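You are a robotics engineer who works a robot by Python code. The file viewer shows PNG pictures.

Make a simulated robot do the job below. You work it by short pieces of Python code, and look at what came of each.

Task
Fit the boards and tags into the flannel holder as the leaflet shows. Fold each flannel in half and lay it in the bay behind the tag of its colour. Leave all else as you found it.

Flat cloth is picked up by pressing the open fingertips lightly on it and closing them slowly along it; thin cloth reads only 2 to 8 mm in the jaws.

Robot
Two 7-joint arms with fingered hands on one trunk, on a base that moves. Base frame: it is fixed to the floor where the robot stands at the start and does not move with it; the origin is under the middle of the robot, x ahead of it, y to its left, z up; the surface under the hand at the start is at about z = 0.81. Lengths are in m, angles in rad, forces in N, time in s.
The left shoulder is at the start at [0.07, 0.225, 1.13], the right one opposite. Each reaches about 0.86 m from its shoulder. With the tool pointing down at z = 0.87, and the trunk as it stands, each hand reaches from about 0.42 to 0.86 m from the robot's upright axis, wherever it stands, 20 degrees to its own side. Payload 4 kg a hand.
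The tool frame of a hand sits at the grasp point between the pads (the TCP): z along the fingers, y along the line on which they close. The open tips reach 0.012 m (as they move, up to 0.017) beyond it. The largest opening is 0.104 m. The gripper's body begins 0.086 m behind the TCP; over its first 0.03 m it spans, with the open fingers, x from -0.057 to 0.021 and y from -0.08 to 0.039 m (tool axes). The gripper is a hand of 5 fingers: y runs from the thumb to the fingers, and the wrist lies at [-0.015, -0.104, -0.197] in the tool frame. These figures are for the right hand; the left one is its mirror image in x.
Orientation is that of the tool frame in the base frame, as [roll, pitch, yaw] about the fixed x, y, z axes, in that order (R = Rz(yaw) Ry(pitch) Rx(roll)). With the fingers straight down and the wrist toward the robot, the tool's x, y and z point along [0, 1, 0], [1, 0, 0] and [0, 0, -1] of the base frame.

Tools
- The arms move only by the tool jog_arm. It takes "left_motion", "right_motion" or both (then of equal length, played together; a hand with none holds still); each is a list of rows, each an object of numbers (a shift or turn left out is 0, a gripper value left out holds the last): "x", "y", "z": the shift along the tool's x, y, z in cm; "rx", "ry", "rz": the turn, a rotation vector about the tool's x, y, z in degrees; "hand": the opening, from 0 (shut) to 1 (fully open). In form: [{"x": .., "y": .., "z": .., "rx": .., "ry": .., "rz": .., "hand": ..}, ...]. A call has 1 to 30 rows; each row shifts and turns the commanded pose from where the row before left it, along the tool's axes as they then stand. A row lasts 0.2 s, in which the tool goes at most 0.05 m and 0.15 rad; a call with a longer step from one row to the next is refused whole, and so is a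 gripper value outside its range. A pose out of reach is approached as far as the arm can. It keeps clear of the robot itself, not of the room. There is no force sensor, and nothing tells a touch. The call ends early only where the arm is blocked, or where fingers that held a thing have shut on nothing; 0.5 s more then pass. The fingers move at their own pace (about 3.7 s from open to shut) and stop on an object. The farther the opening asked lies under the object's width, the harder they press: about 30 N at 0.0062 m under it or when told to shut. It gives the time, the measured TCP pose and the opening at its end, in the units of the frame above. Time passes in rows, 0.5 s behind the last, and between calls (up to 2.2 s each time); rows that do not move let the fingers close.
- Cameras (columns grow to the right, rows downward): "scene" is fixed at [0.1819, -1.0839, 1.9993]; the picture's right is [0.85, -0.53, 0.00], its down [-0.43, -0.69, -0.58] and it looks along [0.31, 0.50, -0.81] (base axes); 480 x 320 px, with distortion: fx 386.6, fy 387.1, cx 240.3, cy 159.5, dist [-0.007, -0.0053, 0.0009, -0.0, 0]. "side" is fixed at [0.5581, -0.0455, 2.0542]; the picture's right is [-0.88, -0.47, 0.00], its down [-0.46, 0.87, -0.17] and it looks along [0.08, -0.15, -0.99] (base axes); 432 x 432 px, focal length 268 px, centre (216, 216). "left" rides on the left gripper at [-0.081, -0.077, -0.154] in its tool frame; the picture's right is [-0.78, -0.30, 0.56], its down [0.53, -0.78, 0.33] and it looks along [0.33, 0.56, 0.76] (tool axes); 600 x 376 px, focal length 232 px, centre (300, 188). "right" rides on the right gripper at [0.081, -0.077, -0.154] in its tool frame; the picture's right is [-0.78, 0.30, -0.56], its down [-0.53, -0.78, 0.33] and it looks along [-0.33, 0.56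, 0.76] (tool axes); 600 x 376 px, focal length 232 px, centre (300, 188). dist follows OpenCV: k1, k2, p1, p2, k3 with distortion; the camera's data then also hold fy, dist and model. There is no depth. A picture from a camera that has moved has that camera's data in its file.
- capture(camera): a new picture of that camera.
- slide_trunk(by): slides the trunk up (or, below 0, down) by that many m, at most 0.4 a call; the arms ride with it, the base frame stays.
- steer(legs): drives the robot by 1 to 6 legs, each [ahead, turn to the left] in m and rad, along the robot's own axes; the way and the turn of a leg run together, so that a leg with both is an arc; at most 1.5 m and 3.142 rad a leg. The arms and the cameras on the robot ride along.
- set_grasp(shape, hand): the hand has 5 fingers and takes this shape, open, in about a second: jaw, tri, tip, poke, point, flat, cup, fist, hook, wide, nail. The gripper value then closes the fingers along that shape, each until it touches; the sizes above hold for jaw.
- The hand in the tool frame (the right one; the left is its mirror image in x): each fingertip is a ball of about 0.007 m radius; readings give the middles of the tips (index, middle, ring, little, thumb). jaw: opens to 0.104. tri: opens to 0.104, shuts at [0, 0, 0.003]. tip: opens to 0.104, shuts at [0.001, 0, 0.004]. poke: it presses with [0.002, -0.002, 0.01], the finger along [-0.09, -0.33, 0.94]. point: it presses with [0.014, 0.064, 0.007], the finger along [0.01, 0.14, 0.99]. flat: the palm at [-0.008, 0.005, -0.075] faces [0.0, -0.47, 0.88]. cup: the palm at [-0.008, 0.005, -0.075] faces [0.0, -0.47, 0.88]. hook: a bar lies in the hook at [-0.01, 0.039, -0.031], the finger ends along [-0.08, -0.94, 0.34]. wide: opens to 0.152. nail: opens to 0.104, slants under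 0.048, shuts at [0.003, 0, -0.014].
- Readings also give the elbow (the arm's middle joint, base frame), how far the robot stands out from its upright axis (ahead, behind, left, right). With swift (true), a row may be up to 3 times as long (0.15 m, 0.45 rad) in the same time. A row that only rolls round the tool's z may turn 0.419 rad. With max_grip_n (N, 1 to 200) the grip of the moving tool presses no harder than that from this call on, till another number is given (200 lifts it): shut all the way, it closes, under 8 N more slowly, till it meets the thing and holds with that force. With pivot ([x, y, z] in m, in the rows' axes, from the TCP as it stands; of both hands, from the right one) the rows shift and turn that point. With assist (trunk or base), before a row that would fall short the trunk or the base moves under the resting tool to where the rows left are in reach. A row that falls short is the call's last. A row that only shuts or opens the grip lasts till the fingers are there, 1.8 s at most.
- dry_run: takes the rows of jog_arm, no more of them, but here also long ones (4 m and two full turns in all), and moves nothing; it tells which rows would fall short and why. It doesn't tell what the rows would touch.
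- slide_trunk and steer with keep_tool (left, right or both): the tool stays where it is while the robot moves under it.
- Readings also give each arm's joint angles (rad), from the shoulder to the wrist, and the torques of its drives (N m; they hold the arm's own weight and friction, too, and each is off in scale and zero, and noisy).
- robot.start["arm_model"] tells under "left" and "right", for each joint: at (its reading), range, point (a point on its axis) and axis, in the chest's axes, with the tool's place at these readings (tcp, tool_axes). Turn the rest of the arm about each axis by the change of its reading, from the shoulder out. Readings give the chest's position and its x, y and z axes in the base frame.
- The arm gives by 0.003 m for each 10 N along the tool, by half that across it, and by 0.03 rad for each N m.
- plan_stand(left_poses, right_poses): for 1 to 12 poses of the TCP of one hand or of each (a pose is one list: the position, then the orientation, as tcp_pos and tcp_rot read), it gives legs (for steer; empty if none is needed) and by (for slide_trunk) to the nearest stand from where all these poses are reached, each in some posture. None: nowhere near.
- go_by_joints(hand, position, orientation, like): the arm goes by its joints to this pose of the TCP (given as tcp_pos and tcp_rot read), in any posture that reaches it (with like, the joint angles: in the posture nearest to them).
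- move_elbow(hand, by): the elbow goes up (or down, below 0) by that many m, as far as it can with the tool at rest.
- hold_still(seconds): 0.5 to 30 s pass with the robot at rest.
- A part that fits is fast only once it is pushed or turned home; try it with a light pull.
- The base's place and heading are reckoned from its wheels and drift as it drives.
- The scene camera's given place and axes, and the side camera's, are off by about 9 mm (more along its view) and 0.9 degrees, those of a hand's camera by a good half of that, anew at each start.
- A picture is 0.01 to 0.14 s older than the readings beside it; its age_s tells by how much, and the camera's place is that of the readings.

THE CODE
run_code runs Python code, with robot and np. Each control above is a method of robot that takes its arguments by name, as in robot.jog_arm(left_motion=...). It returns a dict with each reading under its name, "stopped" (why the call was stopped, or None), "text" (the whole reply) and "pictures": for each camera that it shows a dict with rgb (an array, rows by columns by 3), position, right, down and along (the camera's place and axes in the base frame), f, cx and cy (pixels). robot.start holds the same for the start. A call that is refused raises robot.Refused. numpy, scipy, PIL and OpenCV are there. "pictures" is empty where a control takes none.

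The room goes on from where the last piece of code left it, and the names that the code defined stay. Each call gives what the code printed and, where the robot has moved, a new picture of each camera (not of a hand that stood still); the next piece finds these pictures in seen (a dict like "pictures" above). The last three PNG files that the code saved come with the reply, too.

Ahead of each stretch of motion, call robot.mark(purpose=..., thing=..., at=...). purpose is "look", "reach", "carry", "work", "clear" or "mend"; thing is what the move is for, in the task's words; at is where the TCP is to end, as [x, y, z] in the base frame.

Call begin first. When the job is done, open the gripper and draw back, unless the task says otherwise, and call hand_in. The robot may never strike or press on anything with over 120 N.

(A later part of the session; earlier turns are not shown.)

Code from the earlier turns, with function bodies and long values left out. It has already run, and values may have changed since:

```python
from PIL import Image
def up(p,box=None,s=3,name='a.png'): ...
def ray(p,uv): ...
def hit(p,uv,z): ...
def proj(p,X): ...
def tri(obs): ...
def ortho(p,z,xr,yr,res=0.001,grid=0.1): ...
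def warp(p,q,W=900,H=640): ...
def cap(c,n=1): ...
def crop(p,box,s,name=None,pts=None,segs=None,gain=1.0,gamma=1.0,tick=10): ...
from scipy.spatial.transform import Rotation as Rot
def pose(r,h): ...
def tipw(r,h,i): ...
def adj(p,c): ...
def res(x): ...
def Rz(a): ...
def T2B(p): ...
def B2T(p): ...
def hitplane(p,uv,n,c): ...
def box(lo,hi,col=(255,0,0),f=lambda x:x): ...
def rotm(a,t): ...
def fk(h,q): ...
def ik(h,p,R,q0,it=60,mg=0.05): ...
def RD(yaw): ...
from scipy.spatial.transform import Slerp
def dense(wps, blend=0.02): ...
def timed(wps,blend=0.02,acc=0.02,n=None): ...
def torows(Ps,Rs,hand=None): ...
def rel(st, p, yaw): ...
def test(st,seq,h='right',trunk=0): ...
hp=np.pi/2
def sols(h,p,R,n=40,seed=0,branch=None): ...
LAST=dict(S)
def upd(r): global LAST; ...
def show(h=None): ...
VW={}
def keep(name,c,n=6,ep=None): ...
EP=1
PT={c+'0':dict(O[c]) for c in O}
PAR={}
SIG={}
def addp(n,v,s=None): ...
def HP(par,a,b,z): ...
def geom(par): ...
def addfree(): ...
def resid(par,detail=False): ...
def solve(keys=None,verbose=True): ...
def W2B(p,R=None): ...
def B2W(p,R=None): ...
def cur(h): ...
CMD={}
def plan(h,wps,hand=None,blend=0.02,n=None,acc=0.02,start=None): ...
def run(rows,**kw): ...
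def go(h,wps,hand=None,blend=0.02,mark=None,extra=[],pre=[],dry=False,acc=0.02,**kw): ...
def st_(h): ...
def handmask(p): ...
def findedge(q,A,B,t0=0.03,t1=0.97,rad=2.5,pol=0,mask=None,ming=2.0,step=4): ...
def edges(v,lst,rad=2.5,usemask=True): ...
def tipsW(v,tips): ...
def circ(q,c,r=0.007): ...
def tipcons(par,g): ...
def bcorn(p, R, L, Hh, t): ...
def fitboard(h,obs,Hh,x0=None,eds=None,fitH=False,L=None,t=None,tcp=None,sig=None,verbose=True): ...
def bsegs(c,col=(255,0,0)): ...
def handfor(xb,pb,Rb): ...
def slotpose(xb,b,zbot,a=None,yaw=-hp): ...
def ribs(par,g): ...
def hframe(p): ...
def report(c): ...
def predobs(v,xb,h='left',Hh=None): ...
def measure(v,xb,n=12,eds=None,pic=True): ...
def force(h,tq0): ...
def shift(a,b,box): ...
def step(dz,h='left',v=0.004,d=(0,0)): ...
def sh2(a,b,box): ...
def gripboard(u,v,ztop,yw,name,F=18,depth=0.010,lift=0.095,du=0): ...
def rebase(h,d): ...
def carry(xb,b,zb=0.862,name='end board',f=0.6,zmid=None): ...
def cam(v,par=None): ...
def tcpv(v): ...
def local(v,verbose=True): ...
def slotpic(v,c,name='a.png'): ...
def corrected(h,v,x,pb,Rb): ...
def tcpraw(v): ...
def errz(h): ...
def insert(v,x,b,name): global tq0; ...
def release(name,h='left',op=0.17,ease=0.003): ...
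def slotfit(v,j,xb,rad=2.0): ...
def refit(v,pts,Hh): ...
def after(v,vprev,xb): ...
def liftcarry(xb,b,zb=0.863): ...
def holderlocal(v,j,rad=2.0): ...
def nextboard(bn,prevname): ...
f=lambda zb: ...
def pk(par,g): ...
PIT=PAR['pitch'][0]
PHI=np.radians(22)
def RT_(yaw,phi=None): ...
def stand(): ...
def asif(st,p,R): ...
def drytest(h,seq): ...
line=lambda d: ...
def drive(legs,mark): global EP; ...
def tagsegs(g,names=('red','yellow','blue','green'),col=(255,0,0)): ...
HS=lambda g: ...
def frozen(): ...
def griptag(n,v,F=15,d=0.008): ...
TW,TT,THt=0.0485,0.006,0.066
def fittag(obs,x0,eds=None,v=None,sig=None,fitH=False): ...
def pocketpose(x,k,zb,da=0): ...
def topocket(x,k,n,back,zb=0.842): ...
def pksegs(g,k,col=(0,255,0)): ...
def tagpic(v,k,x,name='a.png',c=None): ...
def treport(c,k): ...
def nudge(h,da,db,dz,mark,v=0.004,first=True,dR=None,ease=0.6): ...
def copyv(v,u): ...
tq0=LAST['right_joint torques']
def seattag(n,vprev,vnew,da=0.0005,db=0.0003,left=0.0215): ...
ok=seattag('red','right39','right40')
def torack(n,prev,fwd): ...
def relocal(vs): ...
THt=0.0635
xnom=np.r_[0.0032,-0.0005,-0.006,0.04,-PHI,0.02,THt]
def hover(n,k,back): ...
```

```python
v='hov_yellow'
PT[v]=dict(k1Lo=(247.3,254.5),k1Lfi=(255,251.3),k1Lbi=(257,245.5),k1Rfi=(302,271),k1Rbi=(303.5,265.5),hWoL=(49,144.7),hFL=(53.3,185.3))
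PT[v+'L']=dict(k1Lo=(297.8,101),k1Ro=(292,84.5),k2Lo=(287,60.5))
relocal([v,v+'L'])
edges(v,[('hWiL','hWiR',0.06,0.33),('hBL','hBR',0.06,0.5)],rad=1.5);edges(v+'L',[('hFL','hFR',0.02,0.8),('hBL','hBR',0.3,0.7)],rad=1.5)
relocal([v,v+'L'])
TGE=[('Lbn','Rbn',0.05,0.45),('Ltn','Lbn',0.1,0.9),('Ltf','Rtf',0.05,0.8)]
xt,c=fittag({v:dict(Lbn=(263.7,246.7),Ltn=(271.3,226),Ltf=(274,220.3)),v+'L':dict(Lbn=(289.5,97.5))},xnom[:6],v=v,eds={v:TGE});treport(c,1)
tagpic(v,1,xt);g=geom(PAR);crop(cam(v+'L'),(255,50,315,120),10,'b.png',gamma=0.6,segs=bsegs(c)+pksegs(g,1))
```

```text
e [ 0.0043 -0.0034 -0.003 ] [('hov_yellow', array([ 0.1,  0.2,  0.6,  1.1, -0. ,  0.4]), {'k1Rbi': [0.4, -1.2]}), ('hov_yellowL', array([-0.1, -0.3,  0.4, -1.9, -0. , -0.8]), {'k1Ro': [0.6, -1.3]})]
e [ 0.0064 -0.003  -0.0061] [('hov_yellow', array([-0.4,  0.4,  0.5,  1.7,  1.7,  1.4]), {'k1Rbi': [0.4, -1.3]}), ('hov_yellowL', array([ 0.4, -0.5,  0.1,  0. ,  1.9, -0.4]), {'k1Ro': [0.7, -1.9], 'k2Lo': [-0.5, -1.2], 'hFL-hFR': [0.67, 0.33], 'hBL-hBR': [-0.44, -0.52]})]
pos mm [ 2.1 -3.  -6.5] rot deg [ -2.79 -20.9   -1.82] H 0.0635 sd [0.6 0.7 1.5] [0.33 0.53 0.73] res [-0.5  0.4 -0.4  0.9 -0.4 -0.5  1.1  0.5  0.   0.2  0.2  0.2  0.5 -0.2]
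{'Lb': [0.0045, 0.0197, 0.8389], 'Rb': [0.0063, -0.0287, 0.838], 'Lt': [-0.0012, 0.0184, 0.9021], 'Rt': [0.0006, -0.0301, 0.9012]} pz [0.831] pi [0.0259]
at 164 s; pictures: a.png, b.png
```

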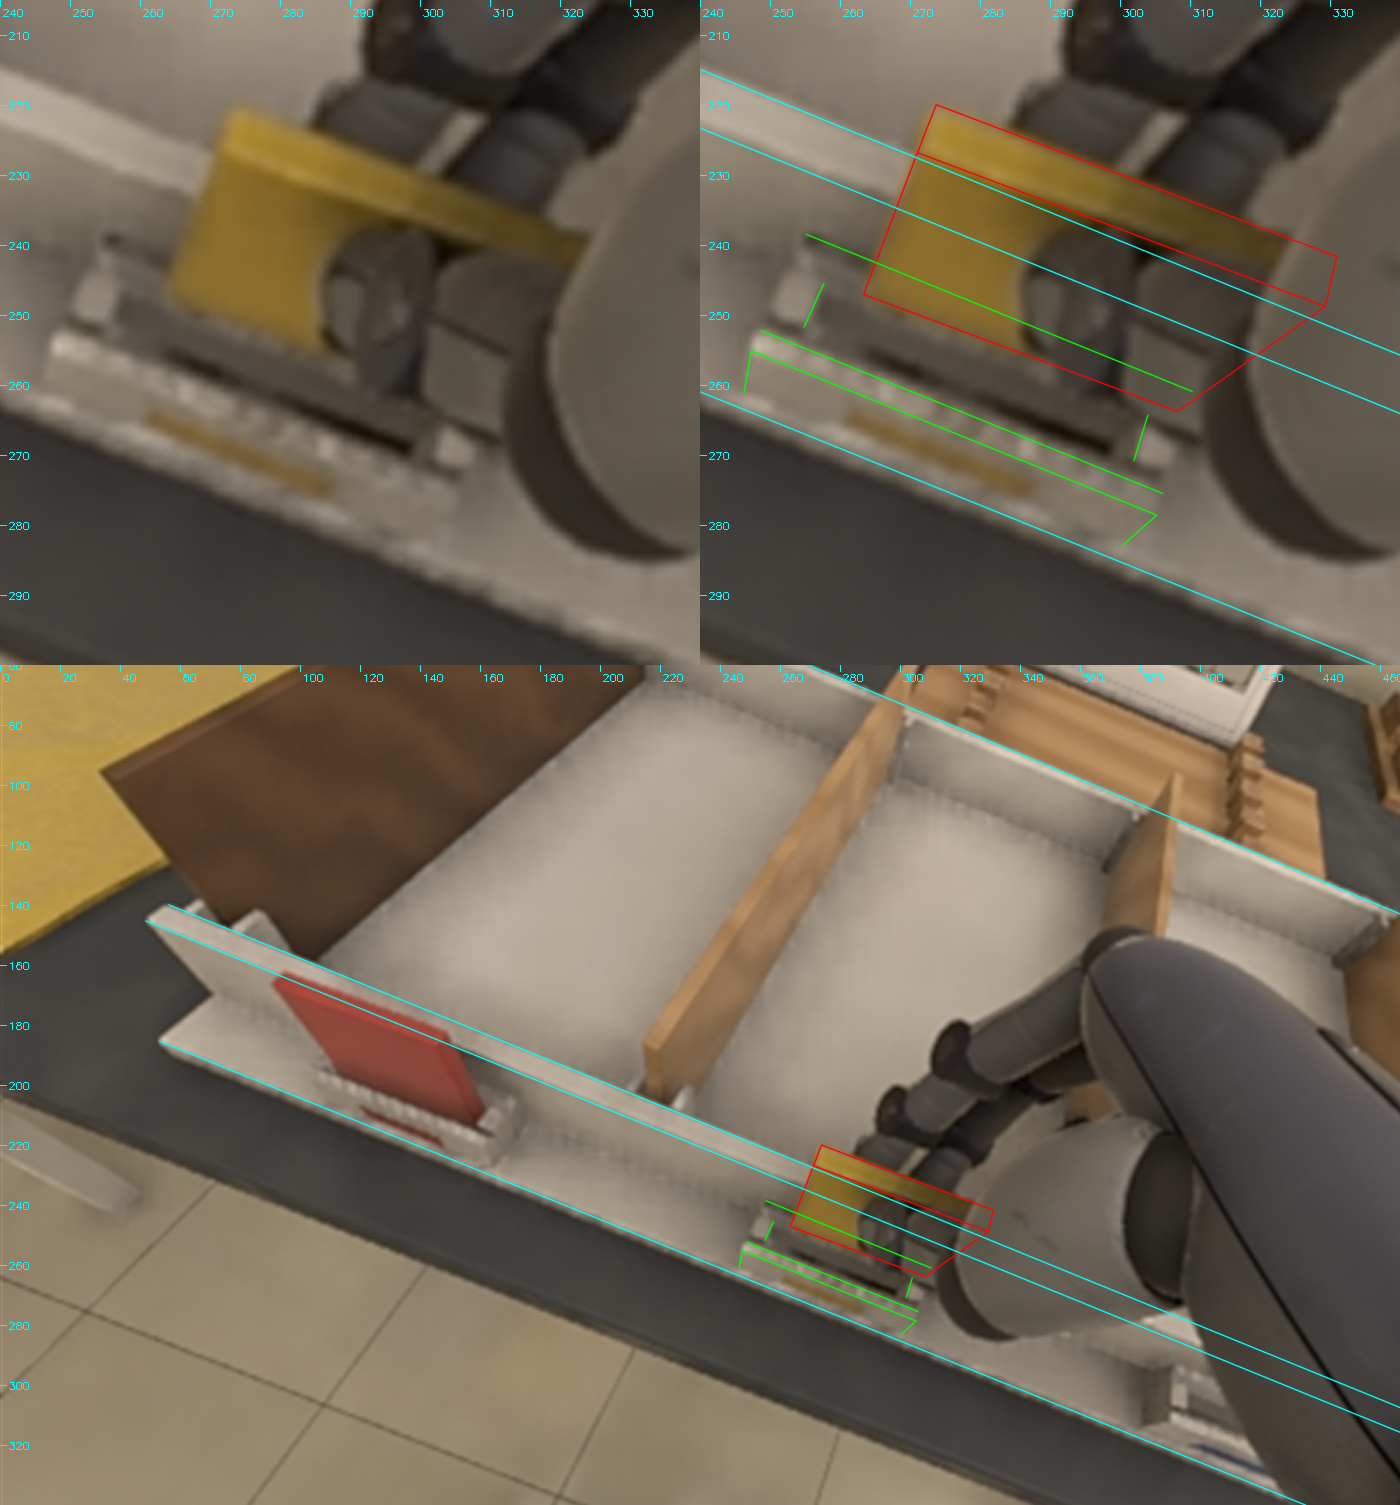

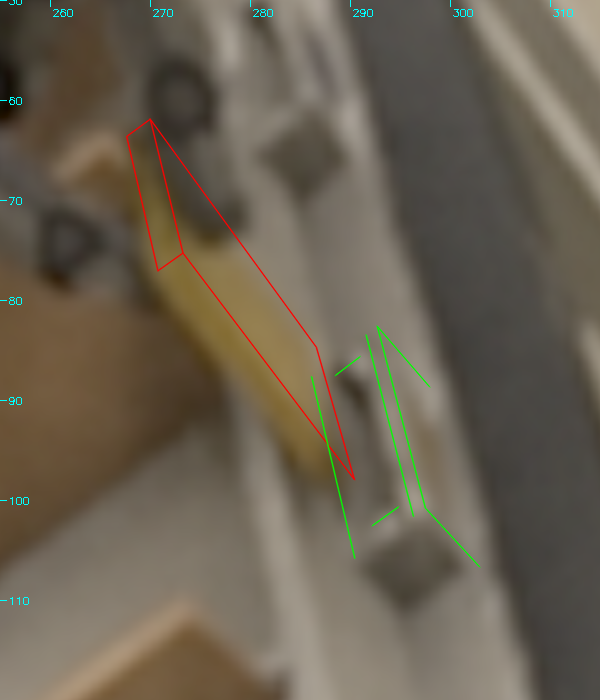

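```python
def mouth(n,k,v,xt,zb=0.8335,db=0.0003):
    global tq0
    tq0=LAST['right_joint torques']
    f=lambda z:corrected('right',v,xt,HP(PAR,PAR['pa'][0],(1.5-k)*PIT+db,z+xt[6]),RD(PAR['H'][2]))
    (p1,R1),(p2,_)=f(zb+0.003),f(zb)
    go('right',[(p1,R1,0.007),(p2,R1,0.004)],blend=0.001,mark=('carry',n+' tag'))
    w='mouth_'+n;keep(w,'right',14);keep(w+'L','left',10);copyv(w,v);copyv(w+'L',v+'L')
    x,c=fittag({},xt[:6],v=w,eds={w:TGE});treport(c,k);g=geom(PAR)
    z=proj(cam(w+'L'),g['k%dLo'%k])
    Image.fromarray(np.vstack([np.hstack([crop(cam(w),(243,210,323,290),10,gamma=0.8),crop(cam(w+'L'),(int(z[0])-35,int(z[1])-50,int(z[0])+25,int(z[1])+30),10,gamma=0.6)]),np.hstack([crop(cam(w),(243,210,323,290),10,gamma=0.8,segs=bsegs(c)+pksegs(g,k)),np.zeros((800,600,3),np.uint8)])[150:750]])).save('a.png')
    return x
xt=mouth('yellow',1,'hov_yellow',xt)
```

```text
6 rows; err mm [ 3.6  0.4 -2.5] rot deg [-0.05 -0.23 -0.21]
right [ 0.2026 -0.4736  0.8893] yaw -0.72 open 0.0011 q [1.408, 0.293, -1.784, 2.079, -2.532, 1.443, -0.901] tq [14.43, -1.82, 6.05, 0.99, -0.93, 0.09, -0.03] elb [ 0.21 -0.84  1.12] chest z 1.1798 t 165.3
pos mm [ 2.1 -2.1 -5.3] rot deg [ -1.68 -21.47  -2.15] H 0.0635 sd [0.9 1.1 2.2] [0.4  0.67 0.73] res [-0.1  0.1  0.1 -0.   0.1  0. ]
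{'Lb': [-0.0, 0.0238, 0.8318], 'Rb': [0.0004, -0.0246, 0.8323], 'Lt': [0.0006, 0.0244, 0.8953], 'Rt': [0.0011, -0.0241, 0.8958]} pz [0.831] pi [0.0259]
at 165 s; pictures: scene, right, side, a.png
```

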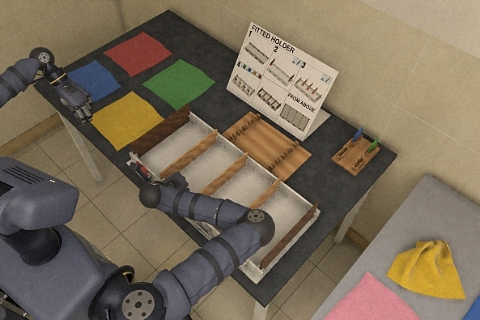

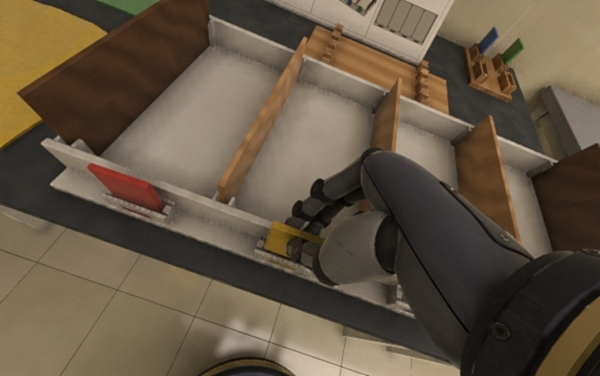

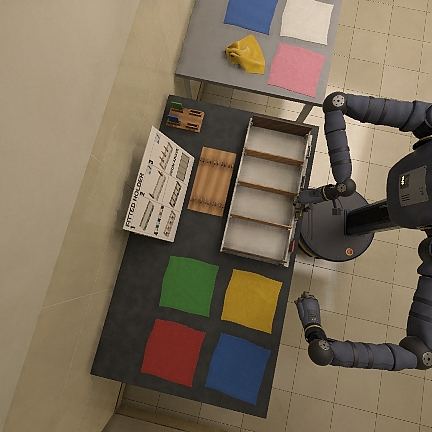

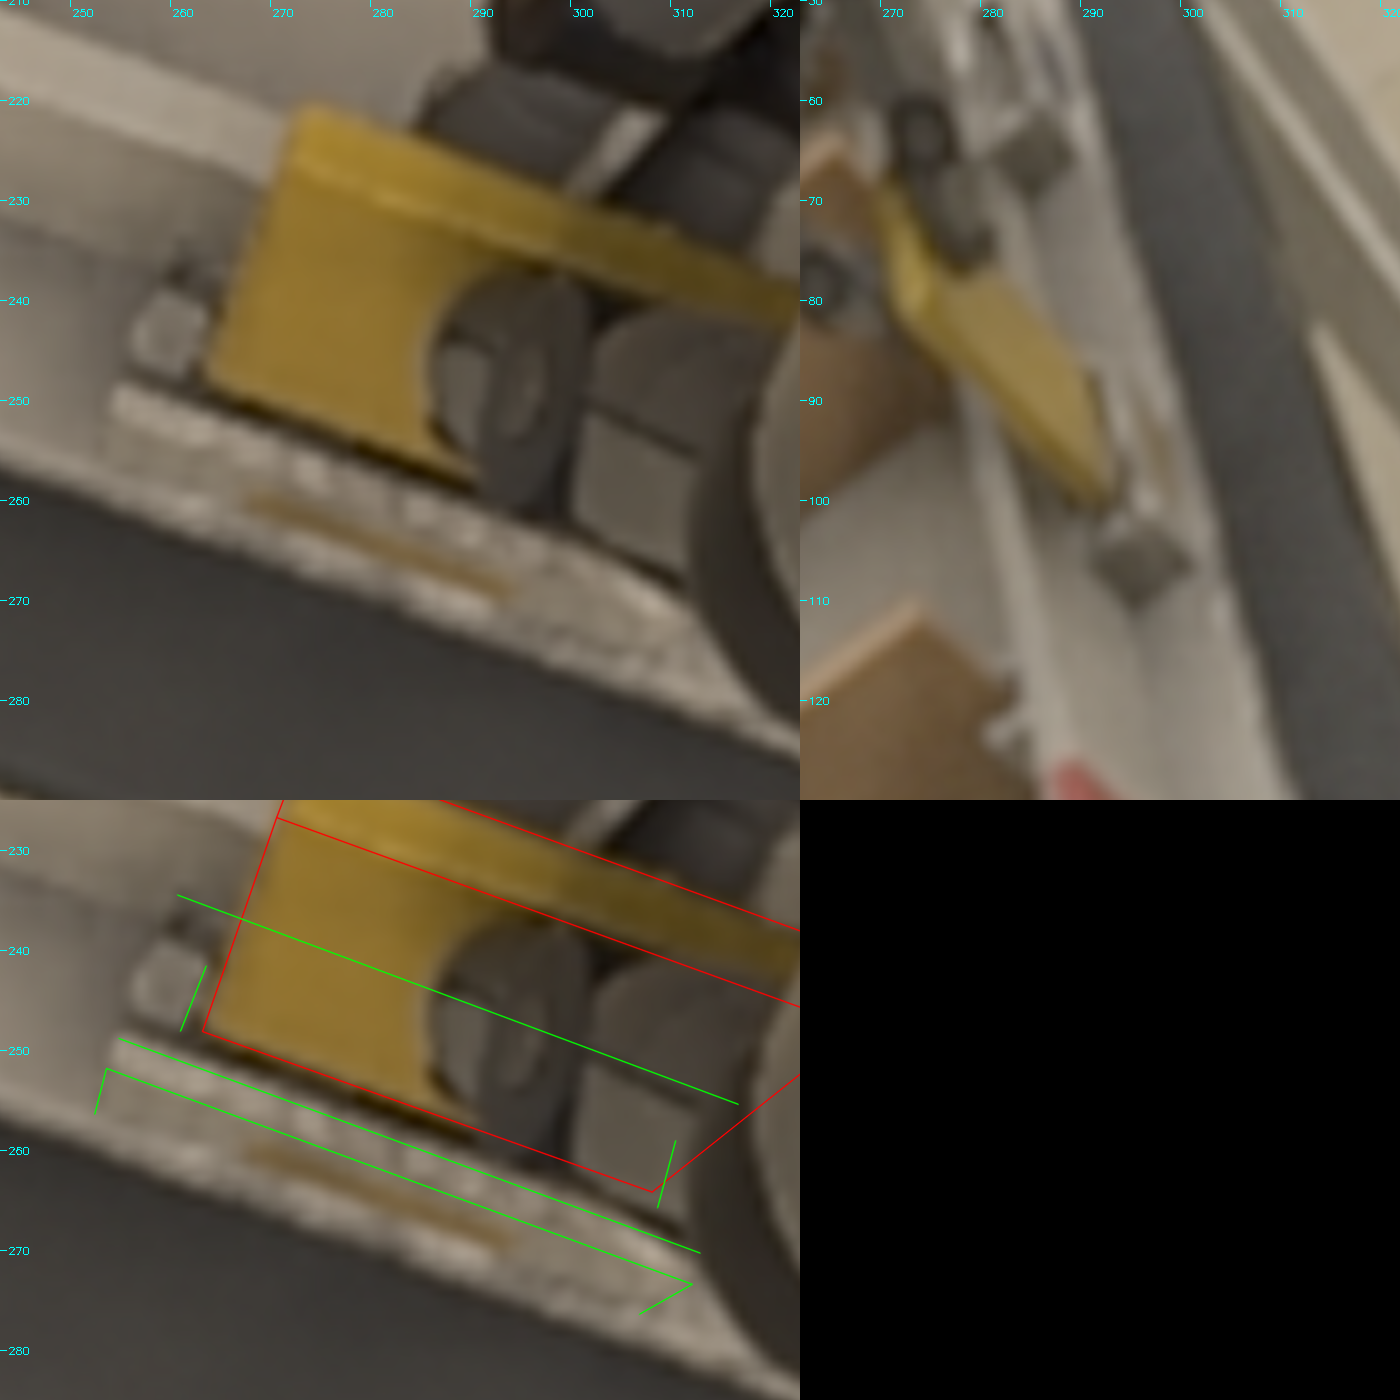

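```python
ok=seattag('yellow','mouth_yellow','in_yellow',da=-0.0003,db=0.0,left=0.021)
w='in_yellow' if ok else 'in_yellowa';keep('tmpL','left',8)
Image.fromarray(np.hstack([crop(VW[w],(243,210,323,290),8,gamma=0.8),crop(VW['tmpL'],(262,50,322,130),8,gamma=0.6)])).save('a.png')
```

```text
3 rows; err mm [ 3.3  1.  -2.4] rot deg [-0.05 -0.33 -0.2 ]
right [ 0.202  -0.473   0.8814] yaw -0.7 open 0.0013 q [1.395, 0.29, -1.798, 2.07, -2.553, 1.436, -0.894] tq [14.54, -1.94, 6.15, 1.34, -0.82, 0.04, -0.03] elb [ 0.21 -0.84  1.12] chest z 1.1798 t 166.3
in-hand shift (array([ 0.03, -0.03]), 0.961) give 0.09999999999998899 [ 0.2 -0.9 -0.2]
5 rows; err mm [ 3.9  1.  -0. ] rot deg [ 0.01 -0.01 -0.19]
right [ 0.2025 -0.4731  0.8668] yaw -0.69 open 0.0017 q [1.368, 0.288, -1.819, 2.047, -2.583, 1.412, -0.89] tq [12.34, -1.74, 5.0, 1.04, -0.2, -0.12, -0.18] elb [ 0.21 -0.84  1.11] chest z 1.1799 t 167.7
in-hand shift (array([ 0.33, -0.59]), 0.924) give 2.5000000000000577 [ 0.3 -1.7  4.6]
at 168 s; pictures: scene, right, side, a.png
```

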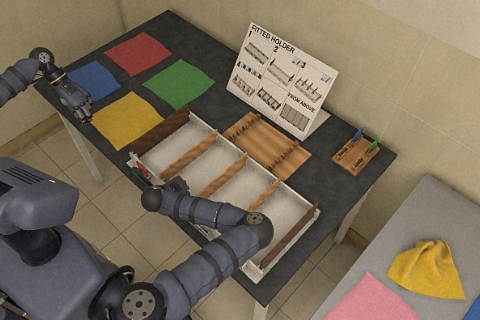

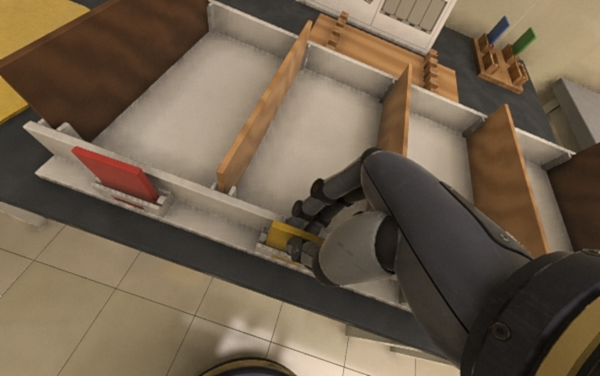

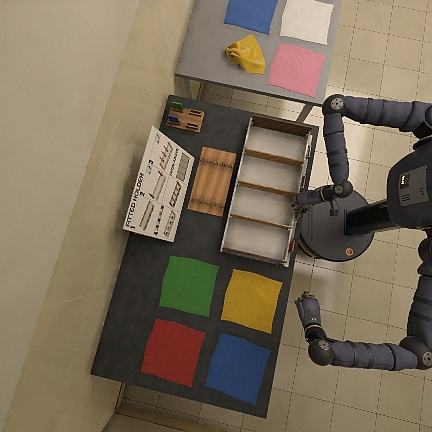

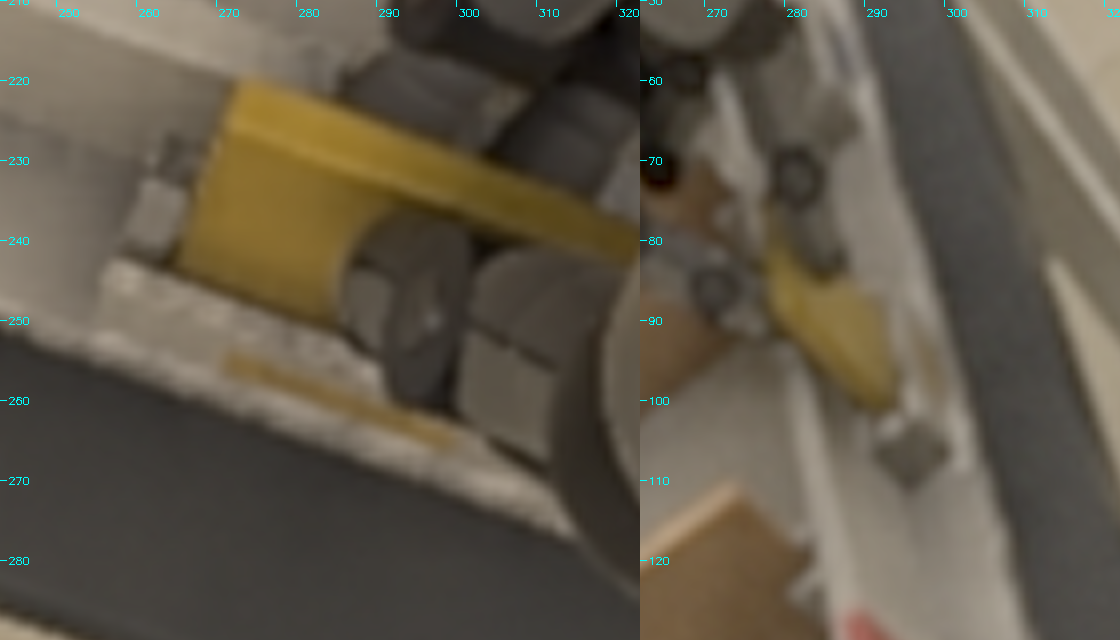

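```python
rebase('right',(0.0035,0.001,-0.0024))
torack('blue','yellow',0.345)
```

```text
17 rows; err mm [-0.7 -0.9 -0.9] rot deg [ 0.07  0.63 -0.05]
right [ 0.5194 -0.8414  0.9591] yaw -89.41 open 0.0224 q [1.517, 0.6, -1.613, 1.199, -2.281, 1.714, -0.7] tq [19.27, -0.92, 5.46, -0.04, -0.92, 0.2, -0.05] elb [ 0.2  -0.94  1.16] chest z 1.1798 t 172.4
stand [ 0.1127 -0.5554] 10.27 t 174.8
4 rows; err mm [ 1.2  0.3 -1.4] rot deg [ 0.09 -0.17  0.19]
right [ 0.8691 -0.7797  0.9106] yaw -89.18 open 0.0224 q [1.442, 0.539, -1.637, 1.072, -2.318, 1.604, -0.684] tq [18.93, -0.38, 5.15, -0.34, -0.94, 0.22, -0.03] elb [ 0.54 -0.86  1.14] chest z 1.1798 t 175.9
at 176 s; pictures: scene, right, left, side, a.png
```

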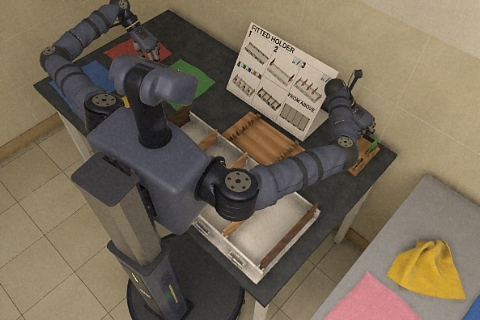

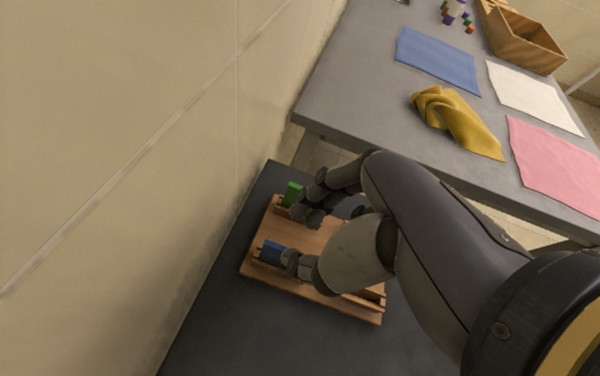

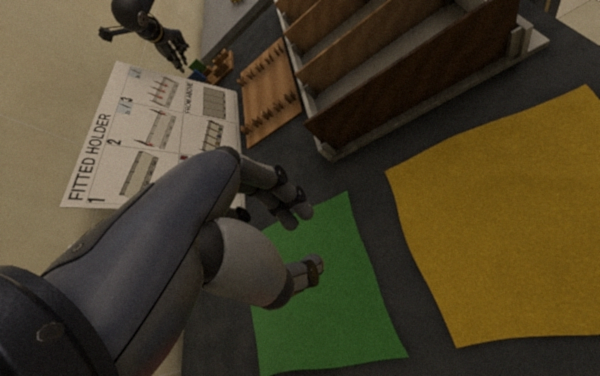

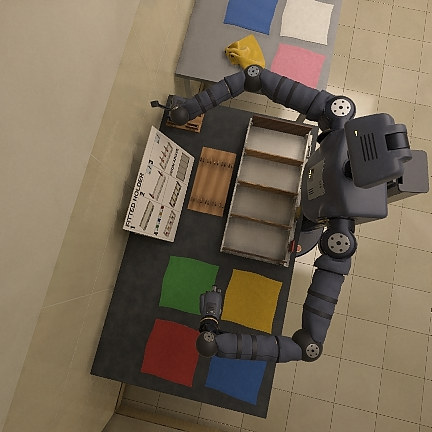

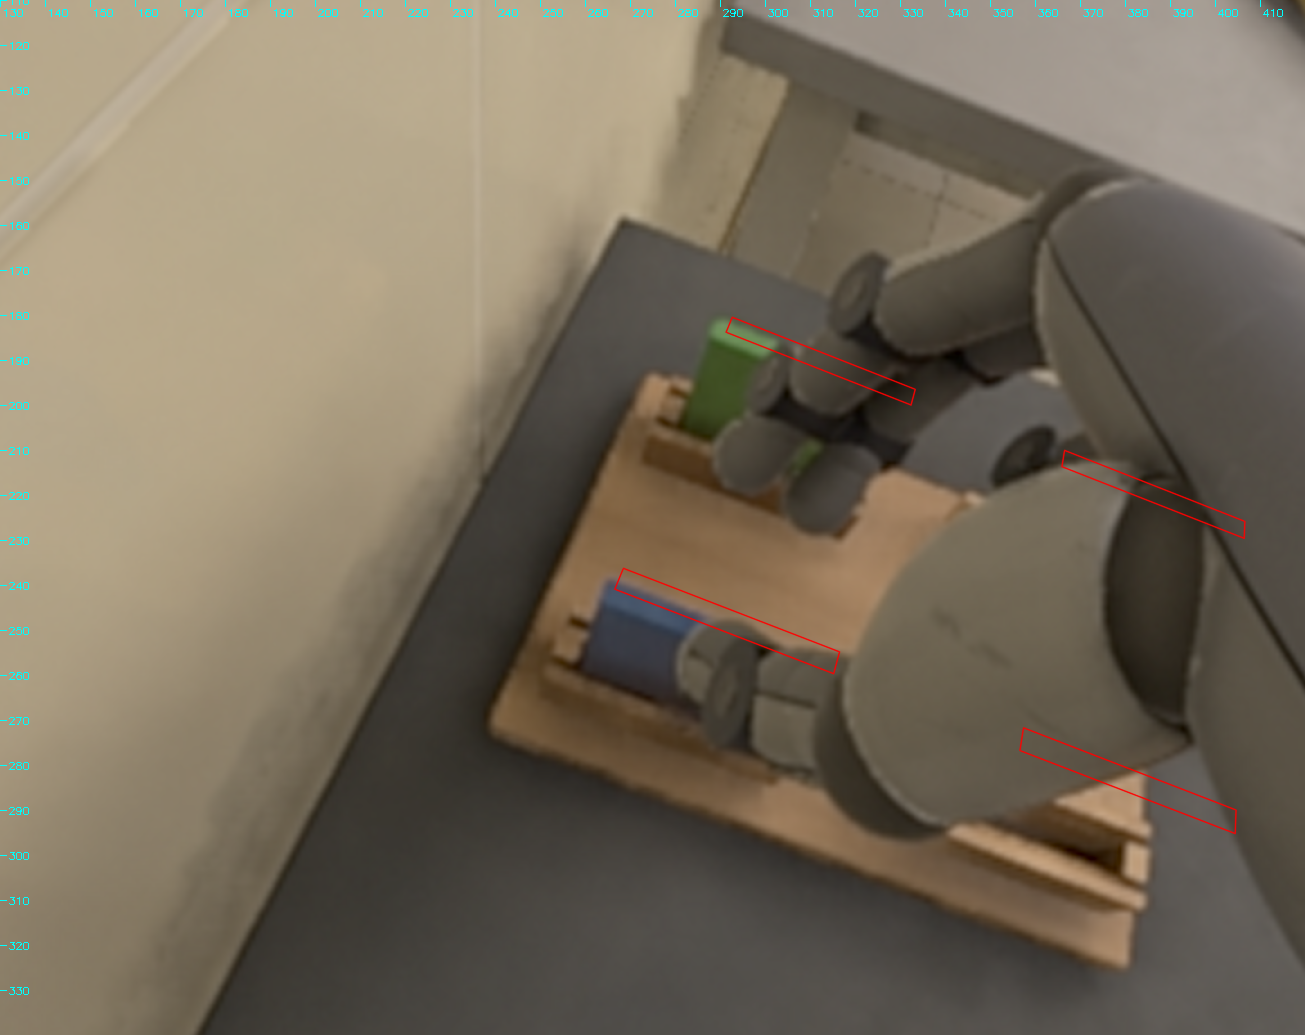

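```python
PT['rack_blue']=dict(blueFL=(263,243.5),blueFR=(265,238.5),greenFL=(287.3,185),greenFR=(289.3,180.5),tFR=(268.3,158.3),kFL=(238.3,270.5))
SIG['e%d'%EP][2]=0.004
relocal(['rack_blue'])
CMD.pop('right')
def topocket(x,k,n,back,zb=0.842):
    p1,R1=pocketpose(x,k,zb,-0.004)
    drive([[back,0]],('carry',n+' tag',p1))
    p0,R0=cur('right');pm=p1+[0.0,0,0.07]
    pm2=p0+0.3*(pm-p0);pm2[2]=0.975;Rm=Slerp([0,1],Rot.from_matrix([R0,R1]))(0.3).as_matrix()
    return go('right',[(pm2,Rm,0.045),(pm,R1,0.045),(p1+[0,0,0.03],R1,0.03),(p1,R1,0.012)],blend=0.02,acc=0.012,mark=('carry',n+' tag'))
xnom=np.r_[0.0028,-0.001,-0.006,0.01,-PHI,0.0,THt]
if griptag('blue','rack_blue'): hover('blue',2,-0.375)
```

```text
e [ 0.0072 -0.0027 -0.0102] [('rack_blue', array([ 0. ,  0. , -0.2,  0.2,  0.2, -1.1]), {'greenFR': [0.0, 1.1]})]
6 rows; err mm [-0.7 -0.8 -0.1] rot deg [-0.41  0.28 -0.07]
right [ 0.8672 -0.7809  0.8696] yaw -89.44 open 0.0017 q [1.381, 0.499, -1.656, 1.0, -2.337, 1.541, -0.663] tq [19.56, -0.45, 4.69, -0.03, -0.75, 0.24, -0.03] elb [ 0.53 -0.85  1.12] chest z 1.1798 t 178.9
[[0.0079, 0.0061, 0.0037], [-0.0086, 0.0065, 0.0039], [-0.0255, -0.0076, -0.0641], [-0.0359, -0.0087, -0.0681], [-0.0006, -0.009, 0.0017]]
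6 rows; err mm [-0.3 -0.3  0.3] rot deg [-0.3   0.22  0.03]
right [ 0.8576 -0.7804  0.955 ] yaw -89.34 open 0.0017 q [1.515, 0.572, -1.627, 1.157, -2.288, 1.695, -0.703] tq [19.3, -0.35, 5.69, -0.61, -0.75, 0.34, -0.12] elb [ 0.53 -0.87  1.16] chest z 1.1797 t 180.5
[[0.0078, 0.0067, 0.0041], [-0.0086, 0.0065, 0.0039], [-0.0244, -0.0036, -0.0665], [-0.037, -0.0053, -0.0696], [-0.0006, -0.009, 0.0017]]
stand [-0.2628 -0.6195] 10.15 t 183.2
18 rows; err mm [ 1.1  0.4 -0.3] rot deg [-0.11  0.05 -0.07]
right [ 0.1994 -0.6292  0.8966] yaw 0.47 open 0.0 q [1.386, 0.859, -1.787, 2.327, -2.658, 1.211, -1.127] tq [12.22, -0.39, 6.01, 1.6, -0.84, 0.01, -0.05] elb [ 0.11 -1.02  1.13] chest z 1.1792 t 187.3
at 187 s; pictures: scene, right, left, side, a.png, b.png
```

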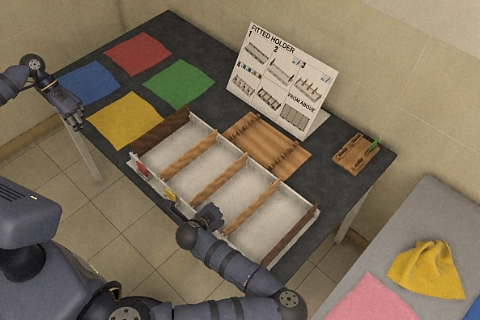

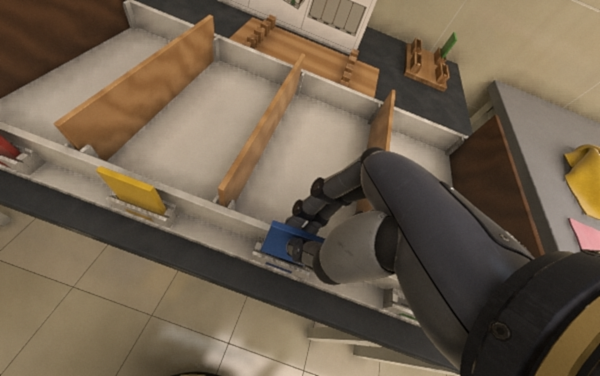

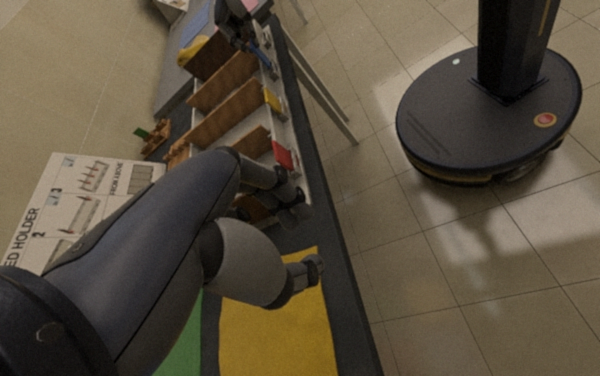

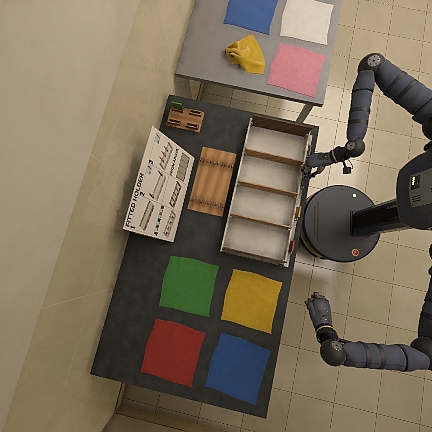

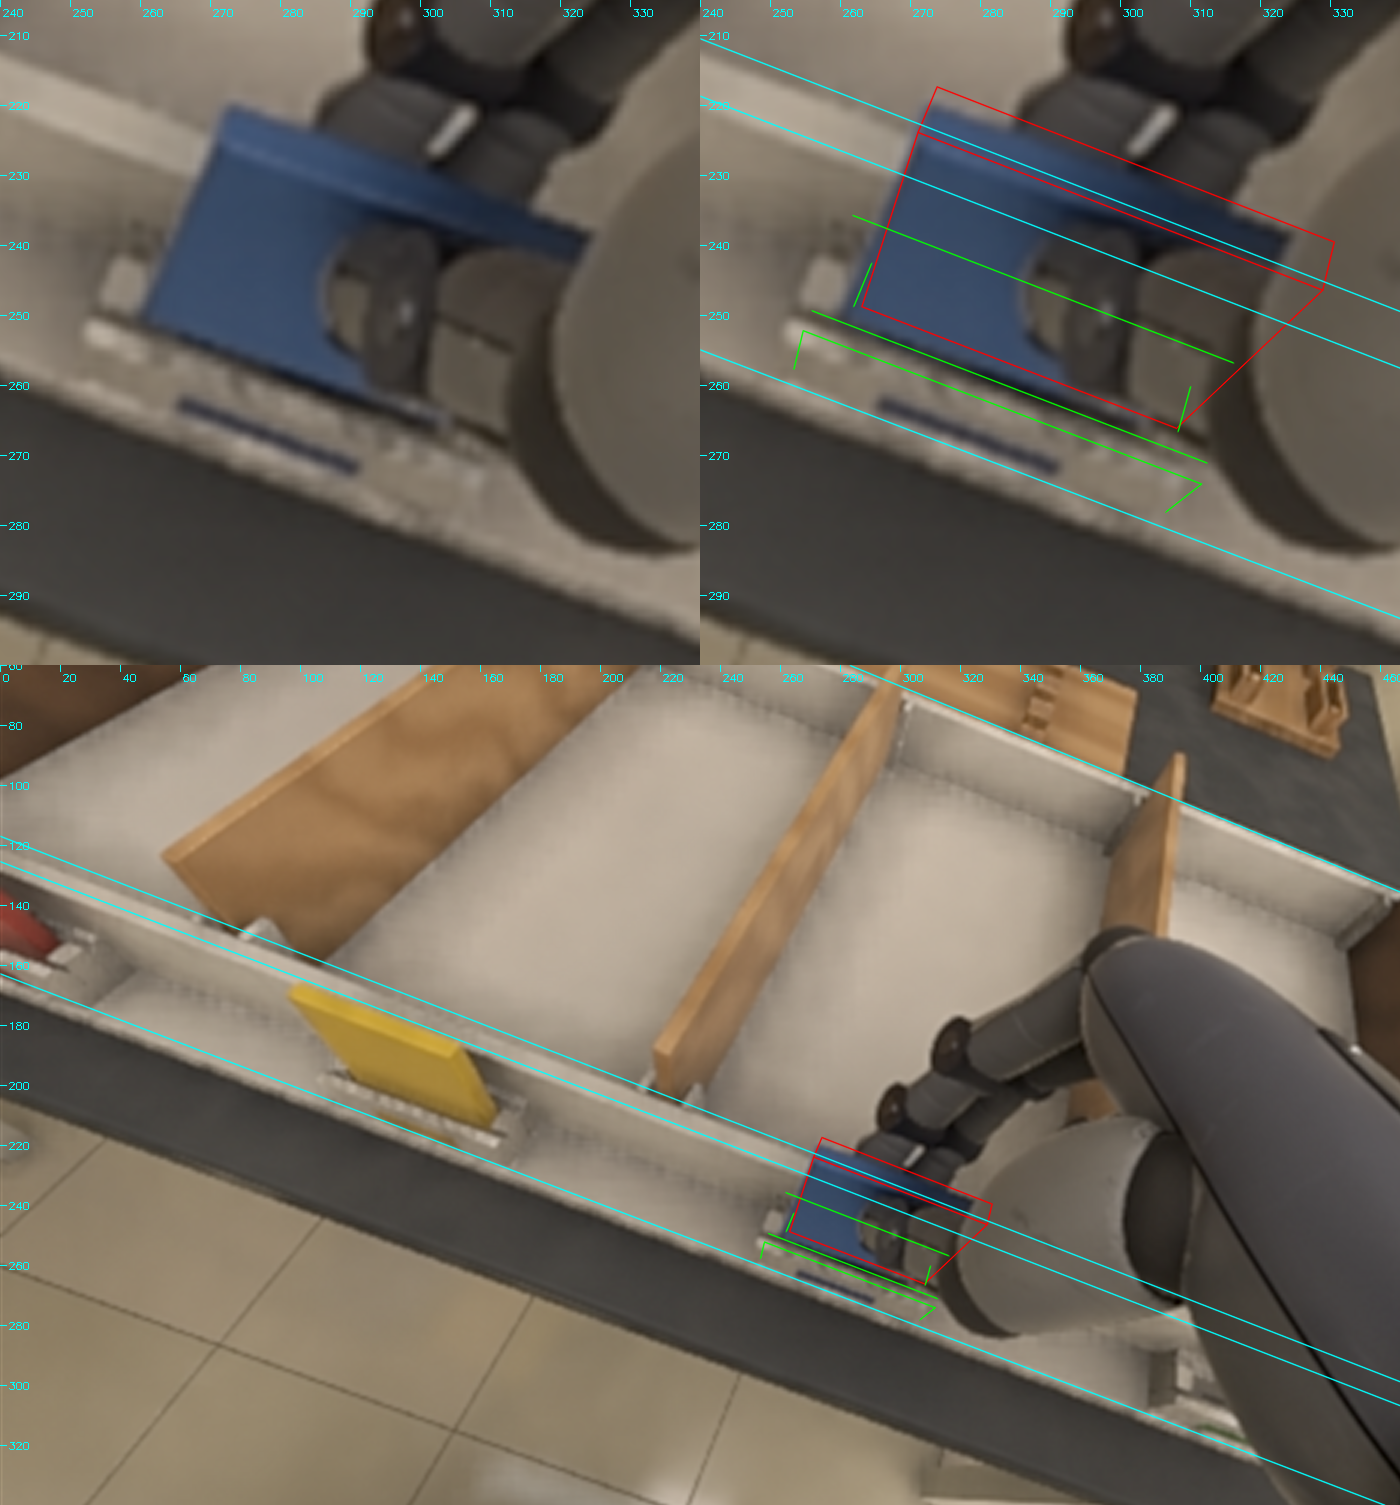

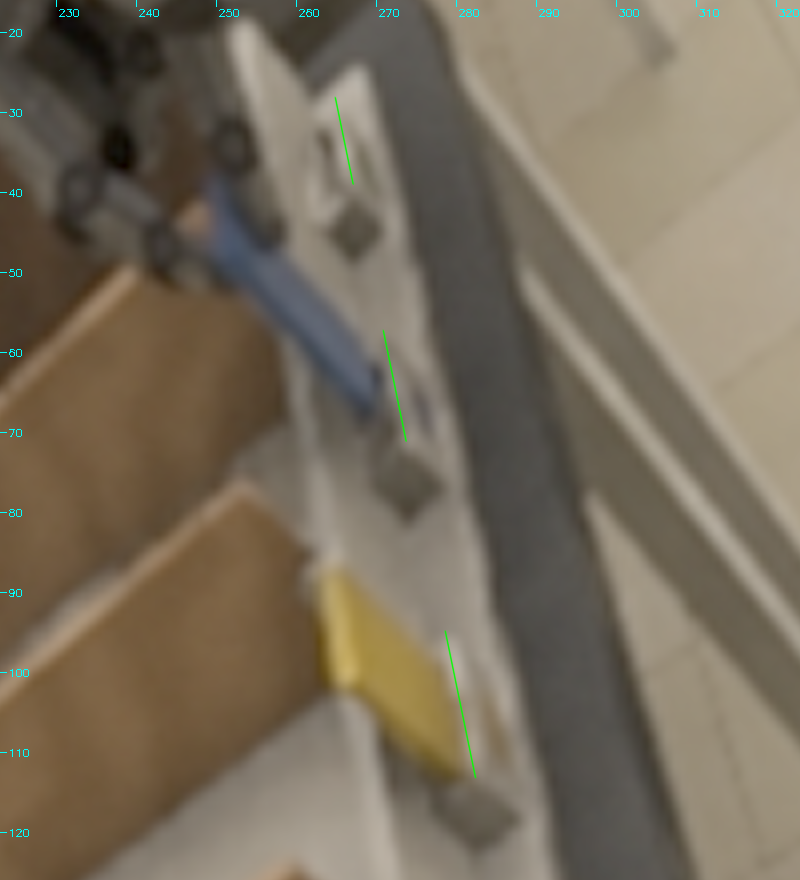

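```python
import inspect
v='hov_blue'
PT[v]=dict(k2Lo=(252,252.7),k2Lfi=(259.7,249.3),k2Lbi=(261.3,243),k2Ro=(309,274))
PT[v+'L']=dict(k2Lo=(275,71.5),k1Lo=(283.3,113.5),k3Lo=(268,40),hFR=(268,23.7))
relocal([v,v+'L'])
edges(v,[('hWiL','hWiR',0.3,0.57),('hBL','hBR',0.3,0.75)],rad=1.5); edges(v+'L',[('hFL','hFR',0.02,0.8)],rad=1.5); relocal([v,v+'L'])
xt,c=fittag({v:dict(Lbn=(260,250),Ltn=(270.5,225.5),Ltf=(273,219.5)),v+'L':dict(Lbn=(271,67))},xnom[:6],v=v,eds={v:TGE}); treport(c,2)
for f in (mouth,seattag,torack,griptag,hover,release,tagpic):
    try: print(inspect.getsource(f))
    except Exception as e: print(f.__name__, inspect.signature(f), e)
```

```text
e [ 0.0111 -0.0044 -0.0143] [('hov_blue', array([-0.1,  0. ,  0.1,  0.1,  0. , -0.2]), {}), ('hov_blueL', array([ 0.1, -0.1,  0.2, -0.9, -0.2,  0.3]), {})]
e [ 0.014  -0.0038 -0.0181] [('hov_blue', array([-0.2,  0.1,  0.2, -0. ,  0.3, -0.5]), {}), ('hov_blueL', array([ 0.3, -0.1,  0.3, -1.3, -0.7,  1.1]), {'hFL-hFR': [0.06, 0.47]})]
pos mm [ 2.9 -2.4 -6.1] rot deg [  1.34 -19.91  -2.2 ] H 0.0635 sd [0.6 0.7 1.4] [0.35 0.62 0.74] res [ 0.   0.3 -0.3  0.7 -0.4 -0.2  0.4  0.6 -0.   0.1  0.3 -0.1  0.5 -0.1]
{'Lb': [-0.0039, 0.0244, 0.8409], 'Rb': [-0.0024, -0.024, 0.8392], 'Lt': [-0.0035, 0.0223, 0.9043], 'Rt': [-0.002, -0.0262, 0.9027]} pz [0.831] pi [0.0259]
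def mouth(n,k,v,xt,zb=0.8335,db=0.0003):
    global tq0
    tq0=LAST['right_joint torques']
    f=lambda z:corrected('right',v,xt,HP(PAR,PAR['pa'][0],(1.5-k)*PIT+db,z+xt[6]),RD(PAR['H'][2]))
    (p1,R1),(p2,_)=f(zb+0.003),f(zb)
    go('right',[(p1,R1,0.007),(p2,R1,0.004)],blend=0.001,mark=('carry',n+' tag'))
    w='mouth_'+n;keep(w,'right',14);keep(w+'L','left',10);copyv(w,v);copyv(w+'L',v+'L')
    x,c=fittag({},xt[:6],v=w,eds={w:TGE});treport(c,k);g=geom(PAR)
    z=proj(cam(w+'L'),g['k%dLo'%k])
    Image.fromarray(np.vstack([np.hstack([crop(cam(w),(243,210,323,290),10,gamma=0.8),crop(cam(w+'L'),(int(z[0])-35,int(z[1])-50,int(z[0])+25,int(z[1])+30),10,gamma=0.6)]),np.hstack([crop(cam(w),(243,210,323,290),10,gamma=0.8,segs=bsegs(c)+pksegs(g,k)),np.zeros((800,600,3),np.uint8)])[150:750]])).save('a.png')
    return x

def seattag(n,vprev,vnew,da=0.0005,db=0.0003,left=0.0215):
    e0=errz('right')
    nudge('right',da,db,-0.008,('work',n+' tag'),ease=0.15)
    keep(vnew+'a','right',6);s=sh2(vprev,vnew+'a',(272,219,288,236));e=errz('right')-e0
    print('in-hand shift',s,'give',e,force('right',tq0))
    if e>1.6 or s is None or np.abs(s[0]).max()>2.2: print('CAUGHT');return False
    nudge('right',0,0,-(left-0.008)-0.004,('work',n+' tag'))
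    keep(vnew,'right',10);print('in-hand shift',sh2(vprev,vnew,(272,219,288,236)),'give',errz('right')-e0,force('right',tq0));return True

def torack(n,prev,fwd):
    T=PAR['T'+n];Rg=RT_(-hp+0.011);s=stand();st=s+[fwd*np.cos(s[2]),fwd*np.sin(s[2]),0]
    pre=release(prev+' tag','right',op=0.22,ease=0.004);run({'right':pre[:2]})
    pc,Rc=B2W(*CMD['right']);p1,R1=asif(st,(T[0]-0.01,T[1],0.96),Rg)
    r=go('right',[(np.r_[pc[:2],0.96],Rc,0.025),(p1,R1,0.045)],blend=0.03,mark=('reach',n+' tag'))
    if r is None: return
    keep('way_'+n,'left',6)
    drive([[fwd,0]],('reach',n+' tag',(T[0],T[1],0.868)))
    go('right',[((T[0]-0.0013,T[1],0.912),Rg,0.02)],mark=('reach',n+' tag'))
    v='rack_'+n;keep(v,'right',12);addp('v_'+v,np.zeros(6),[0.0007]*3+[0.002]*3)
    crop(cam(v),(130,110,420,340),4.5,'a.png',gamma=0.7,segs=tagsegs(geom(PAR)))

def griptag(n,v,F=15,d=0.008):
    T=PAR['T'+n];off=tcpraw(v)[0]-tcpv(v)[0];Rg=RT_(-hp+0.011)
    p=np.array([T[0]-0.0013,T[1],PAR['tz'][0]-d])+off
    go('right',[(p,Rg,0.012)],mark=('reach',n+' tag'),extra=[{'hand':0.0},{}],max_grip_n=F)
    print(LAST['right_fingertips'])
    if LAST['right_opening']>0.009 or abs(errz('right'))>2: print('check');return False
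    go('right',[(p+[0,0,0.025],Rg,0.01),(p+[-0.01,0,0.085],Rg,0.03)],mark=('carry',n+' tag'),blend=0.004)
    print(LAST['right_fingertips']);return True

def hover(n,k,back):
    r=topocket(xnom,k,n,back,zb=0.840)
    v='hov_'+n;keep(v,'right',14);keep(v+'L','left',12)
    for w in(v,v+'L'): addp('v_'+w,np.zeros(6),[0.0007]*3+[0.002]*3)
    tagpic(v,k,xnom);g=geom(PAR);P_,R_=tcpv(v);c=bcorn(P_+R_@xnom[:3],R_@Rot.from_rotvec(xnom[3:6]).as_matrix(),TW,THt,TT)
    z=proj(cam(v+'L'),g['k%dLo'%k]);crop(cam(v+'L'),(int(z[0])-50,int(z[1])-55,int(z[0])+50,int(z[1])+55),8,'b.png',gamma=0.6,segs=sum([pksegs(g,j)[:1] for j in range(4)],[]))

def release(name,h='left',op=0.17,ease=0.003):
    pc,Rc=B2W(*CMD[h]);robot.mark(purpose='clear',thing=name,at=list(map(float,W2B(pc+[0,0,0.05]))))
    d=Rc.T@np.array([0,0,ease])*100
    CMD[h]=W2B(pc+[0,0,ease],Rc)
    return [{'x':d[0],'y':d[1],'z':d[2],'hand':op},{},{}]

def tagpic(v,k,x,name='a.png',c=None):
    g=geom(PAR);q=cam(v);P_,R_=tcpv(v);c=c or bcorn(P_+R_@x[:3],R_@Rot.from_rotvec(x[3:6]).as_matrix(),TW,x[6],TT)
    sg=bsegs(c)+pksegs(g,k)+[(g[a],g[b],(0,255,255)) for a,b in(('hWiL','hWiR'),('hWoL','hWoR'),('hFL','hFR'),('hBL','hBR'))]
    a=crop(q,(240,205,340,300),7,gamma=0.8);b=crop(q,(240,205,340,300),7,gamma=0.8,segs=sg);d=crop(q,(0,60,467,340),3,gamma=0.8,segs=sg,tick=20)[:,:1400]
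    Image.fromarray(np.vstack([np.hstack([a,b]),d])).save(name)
at 187 s; pictures: none, as the robot has not moved
```

```python
xt=mouth('blue',2,'hov_blue',xt)
```

```text
3 rows; err mm [ 0.7 -0.  -0.1] rot deg [0.18 0.1  0.17]
right [ 0.2035 -0.6303  0.8904] yaw -1.48 open 0.0 q [1.377, 0.82, -1.792, 2.311, -2.669, 1.267, -1.108] tq [12.02, -0.12, 5.88, 1.55, -0.9, -0.09, -0.04] elb [ 0.12 -1.01  1.13] chest z 1.1792 t 188.4
pos mm [ 2.8 -1.7 -5. ] rot deg [  2.03 -19.51  -2.72] H 0.0635 sd [0.8 1.  2.1] [0.43 0.88 0.83] res [-0.3  0.3 -0.   0.   0.2 -0.1]
{'Lb': [-0.0008, 0.025, 0.833], 'Rb': [-0.0, -0.0235, 0.8324], 'Lt': [-0.0001, 0.0242, 0.8965], 'Rt': [0.0007, -0.0243, 0.8959]} pz [0.831] pi [0.0259]
at 188 s; pictures: scene, right, side, a.png
```

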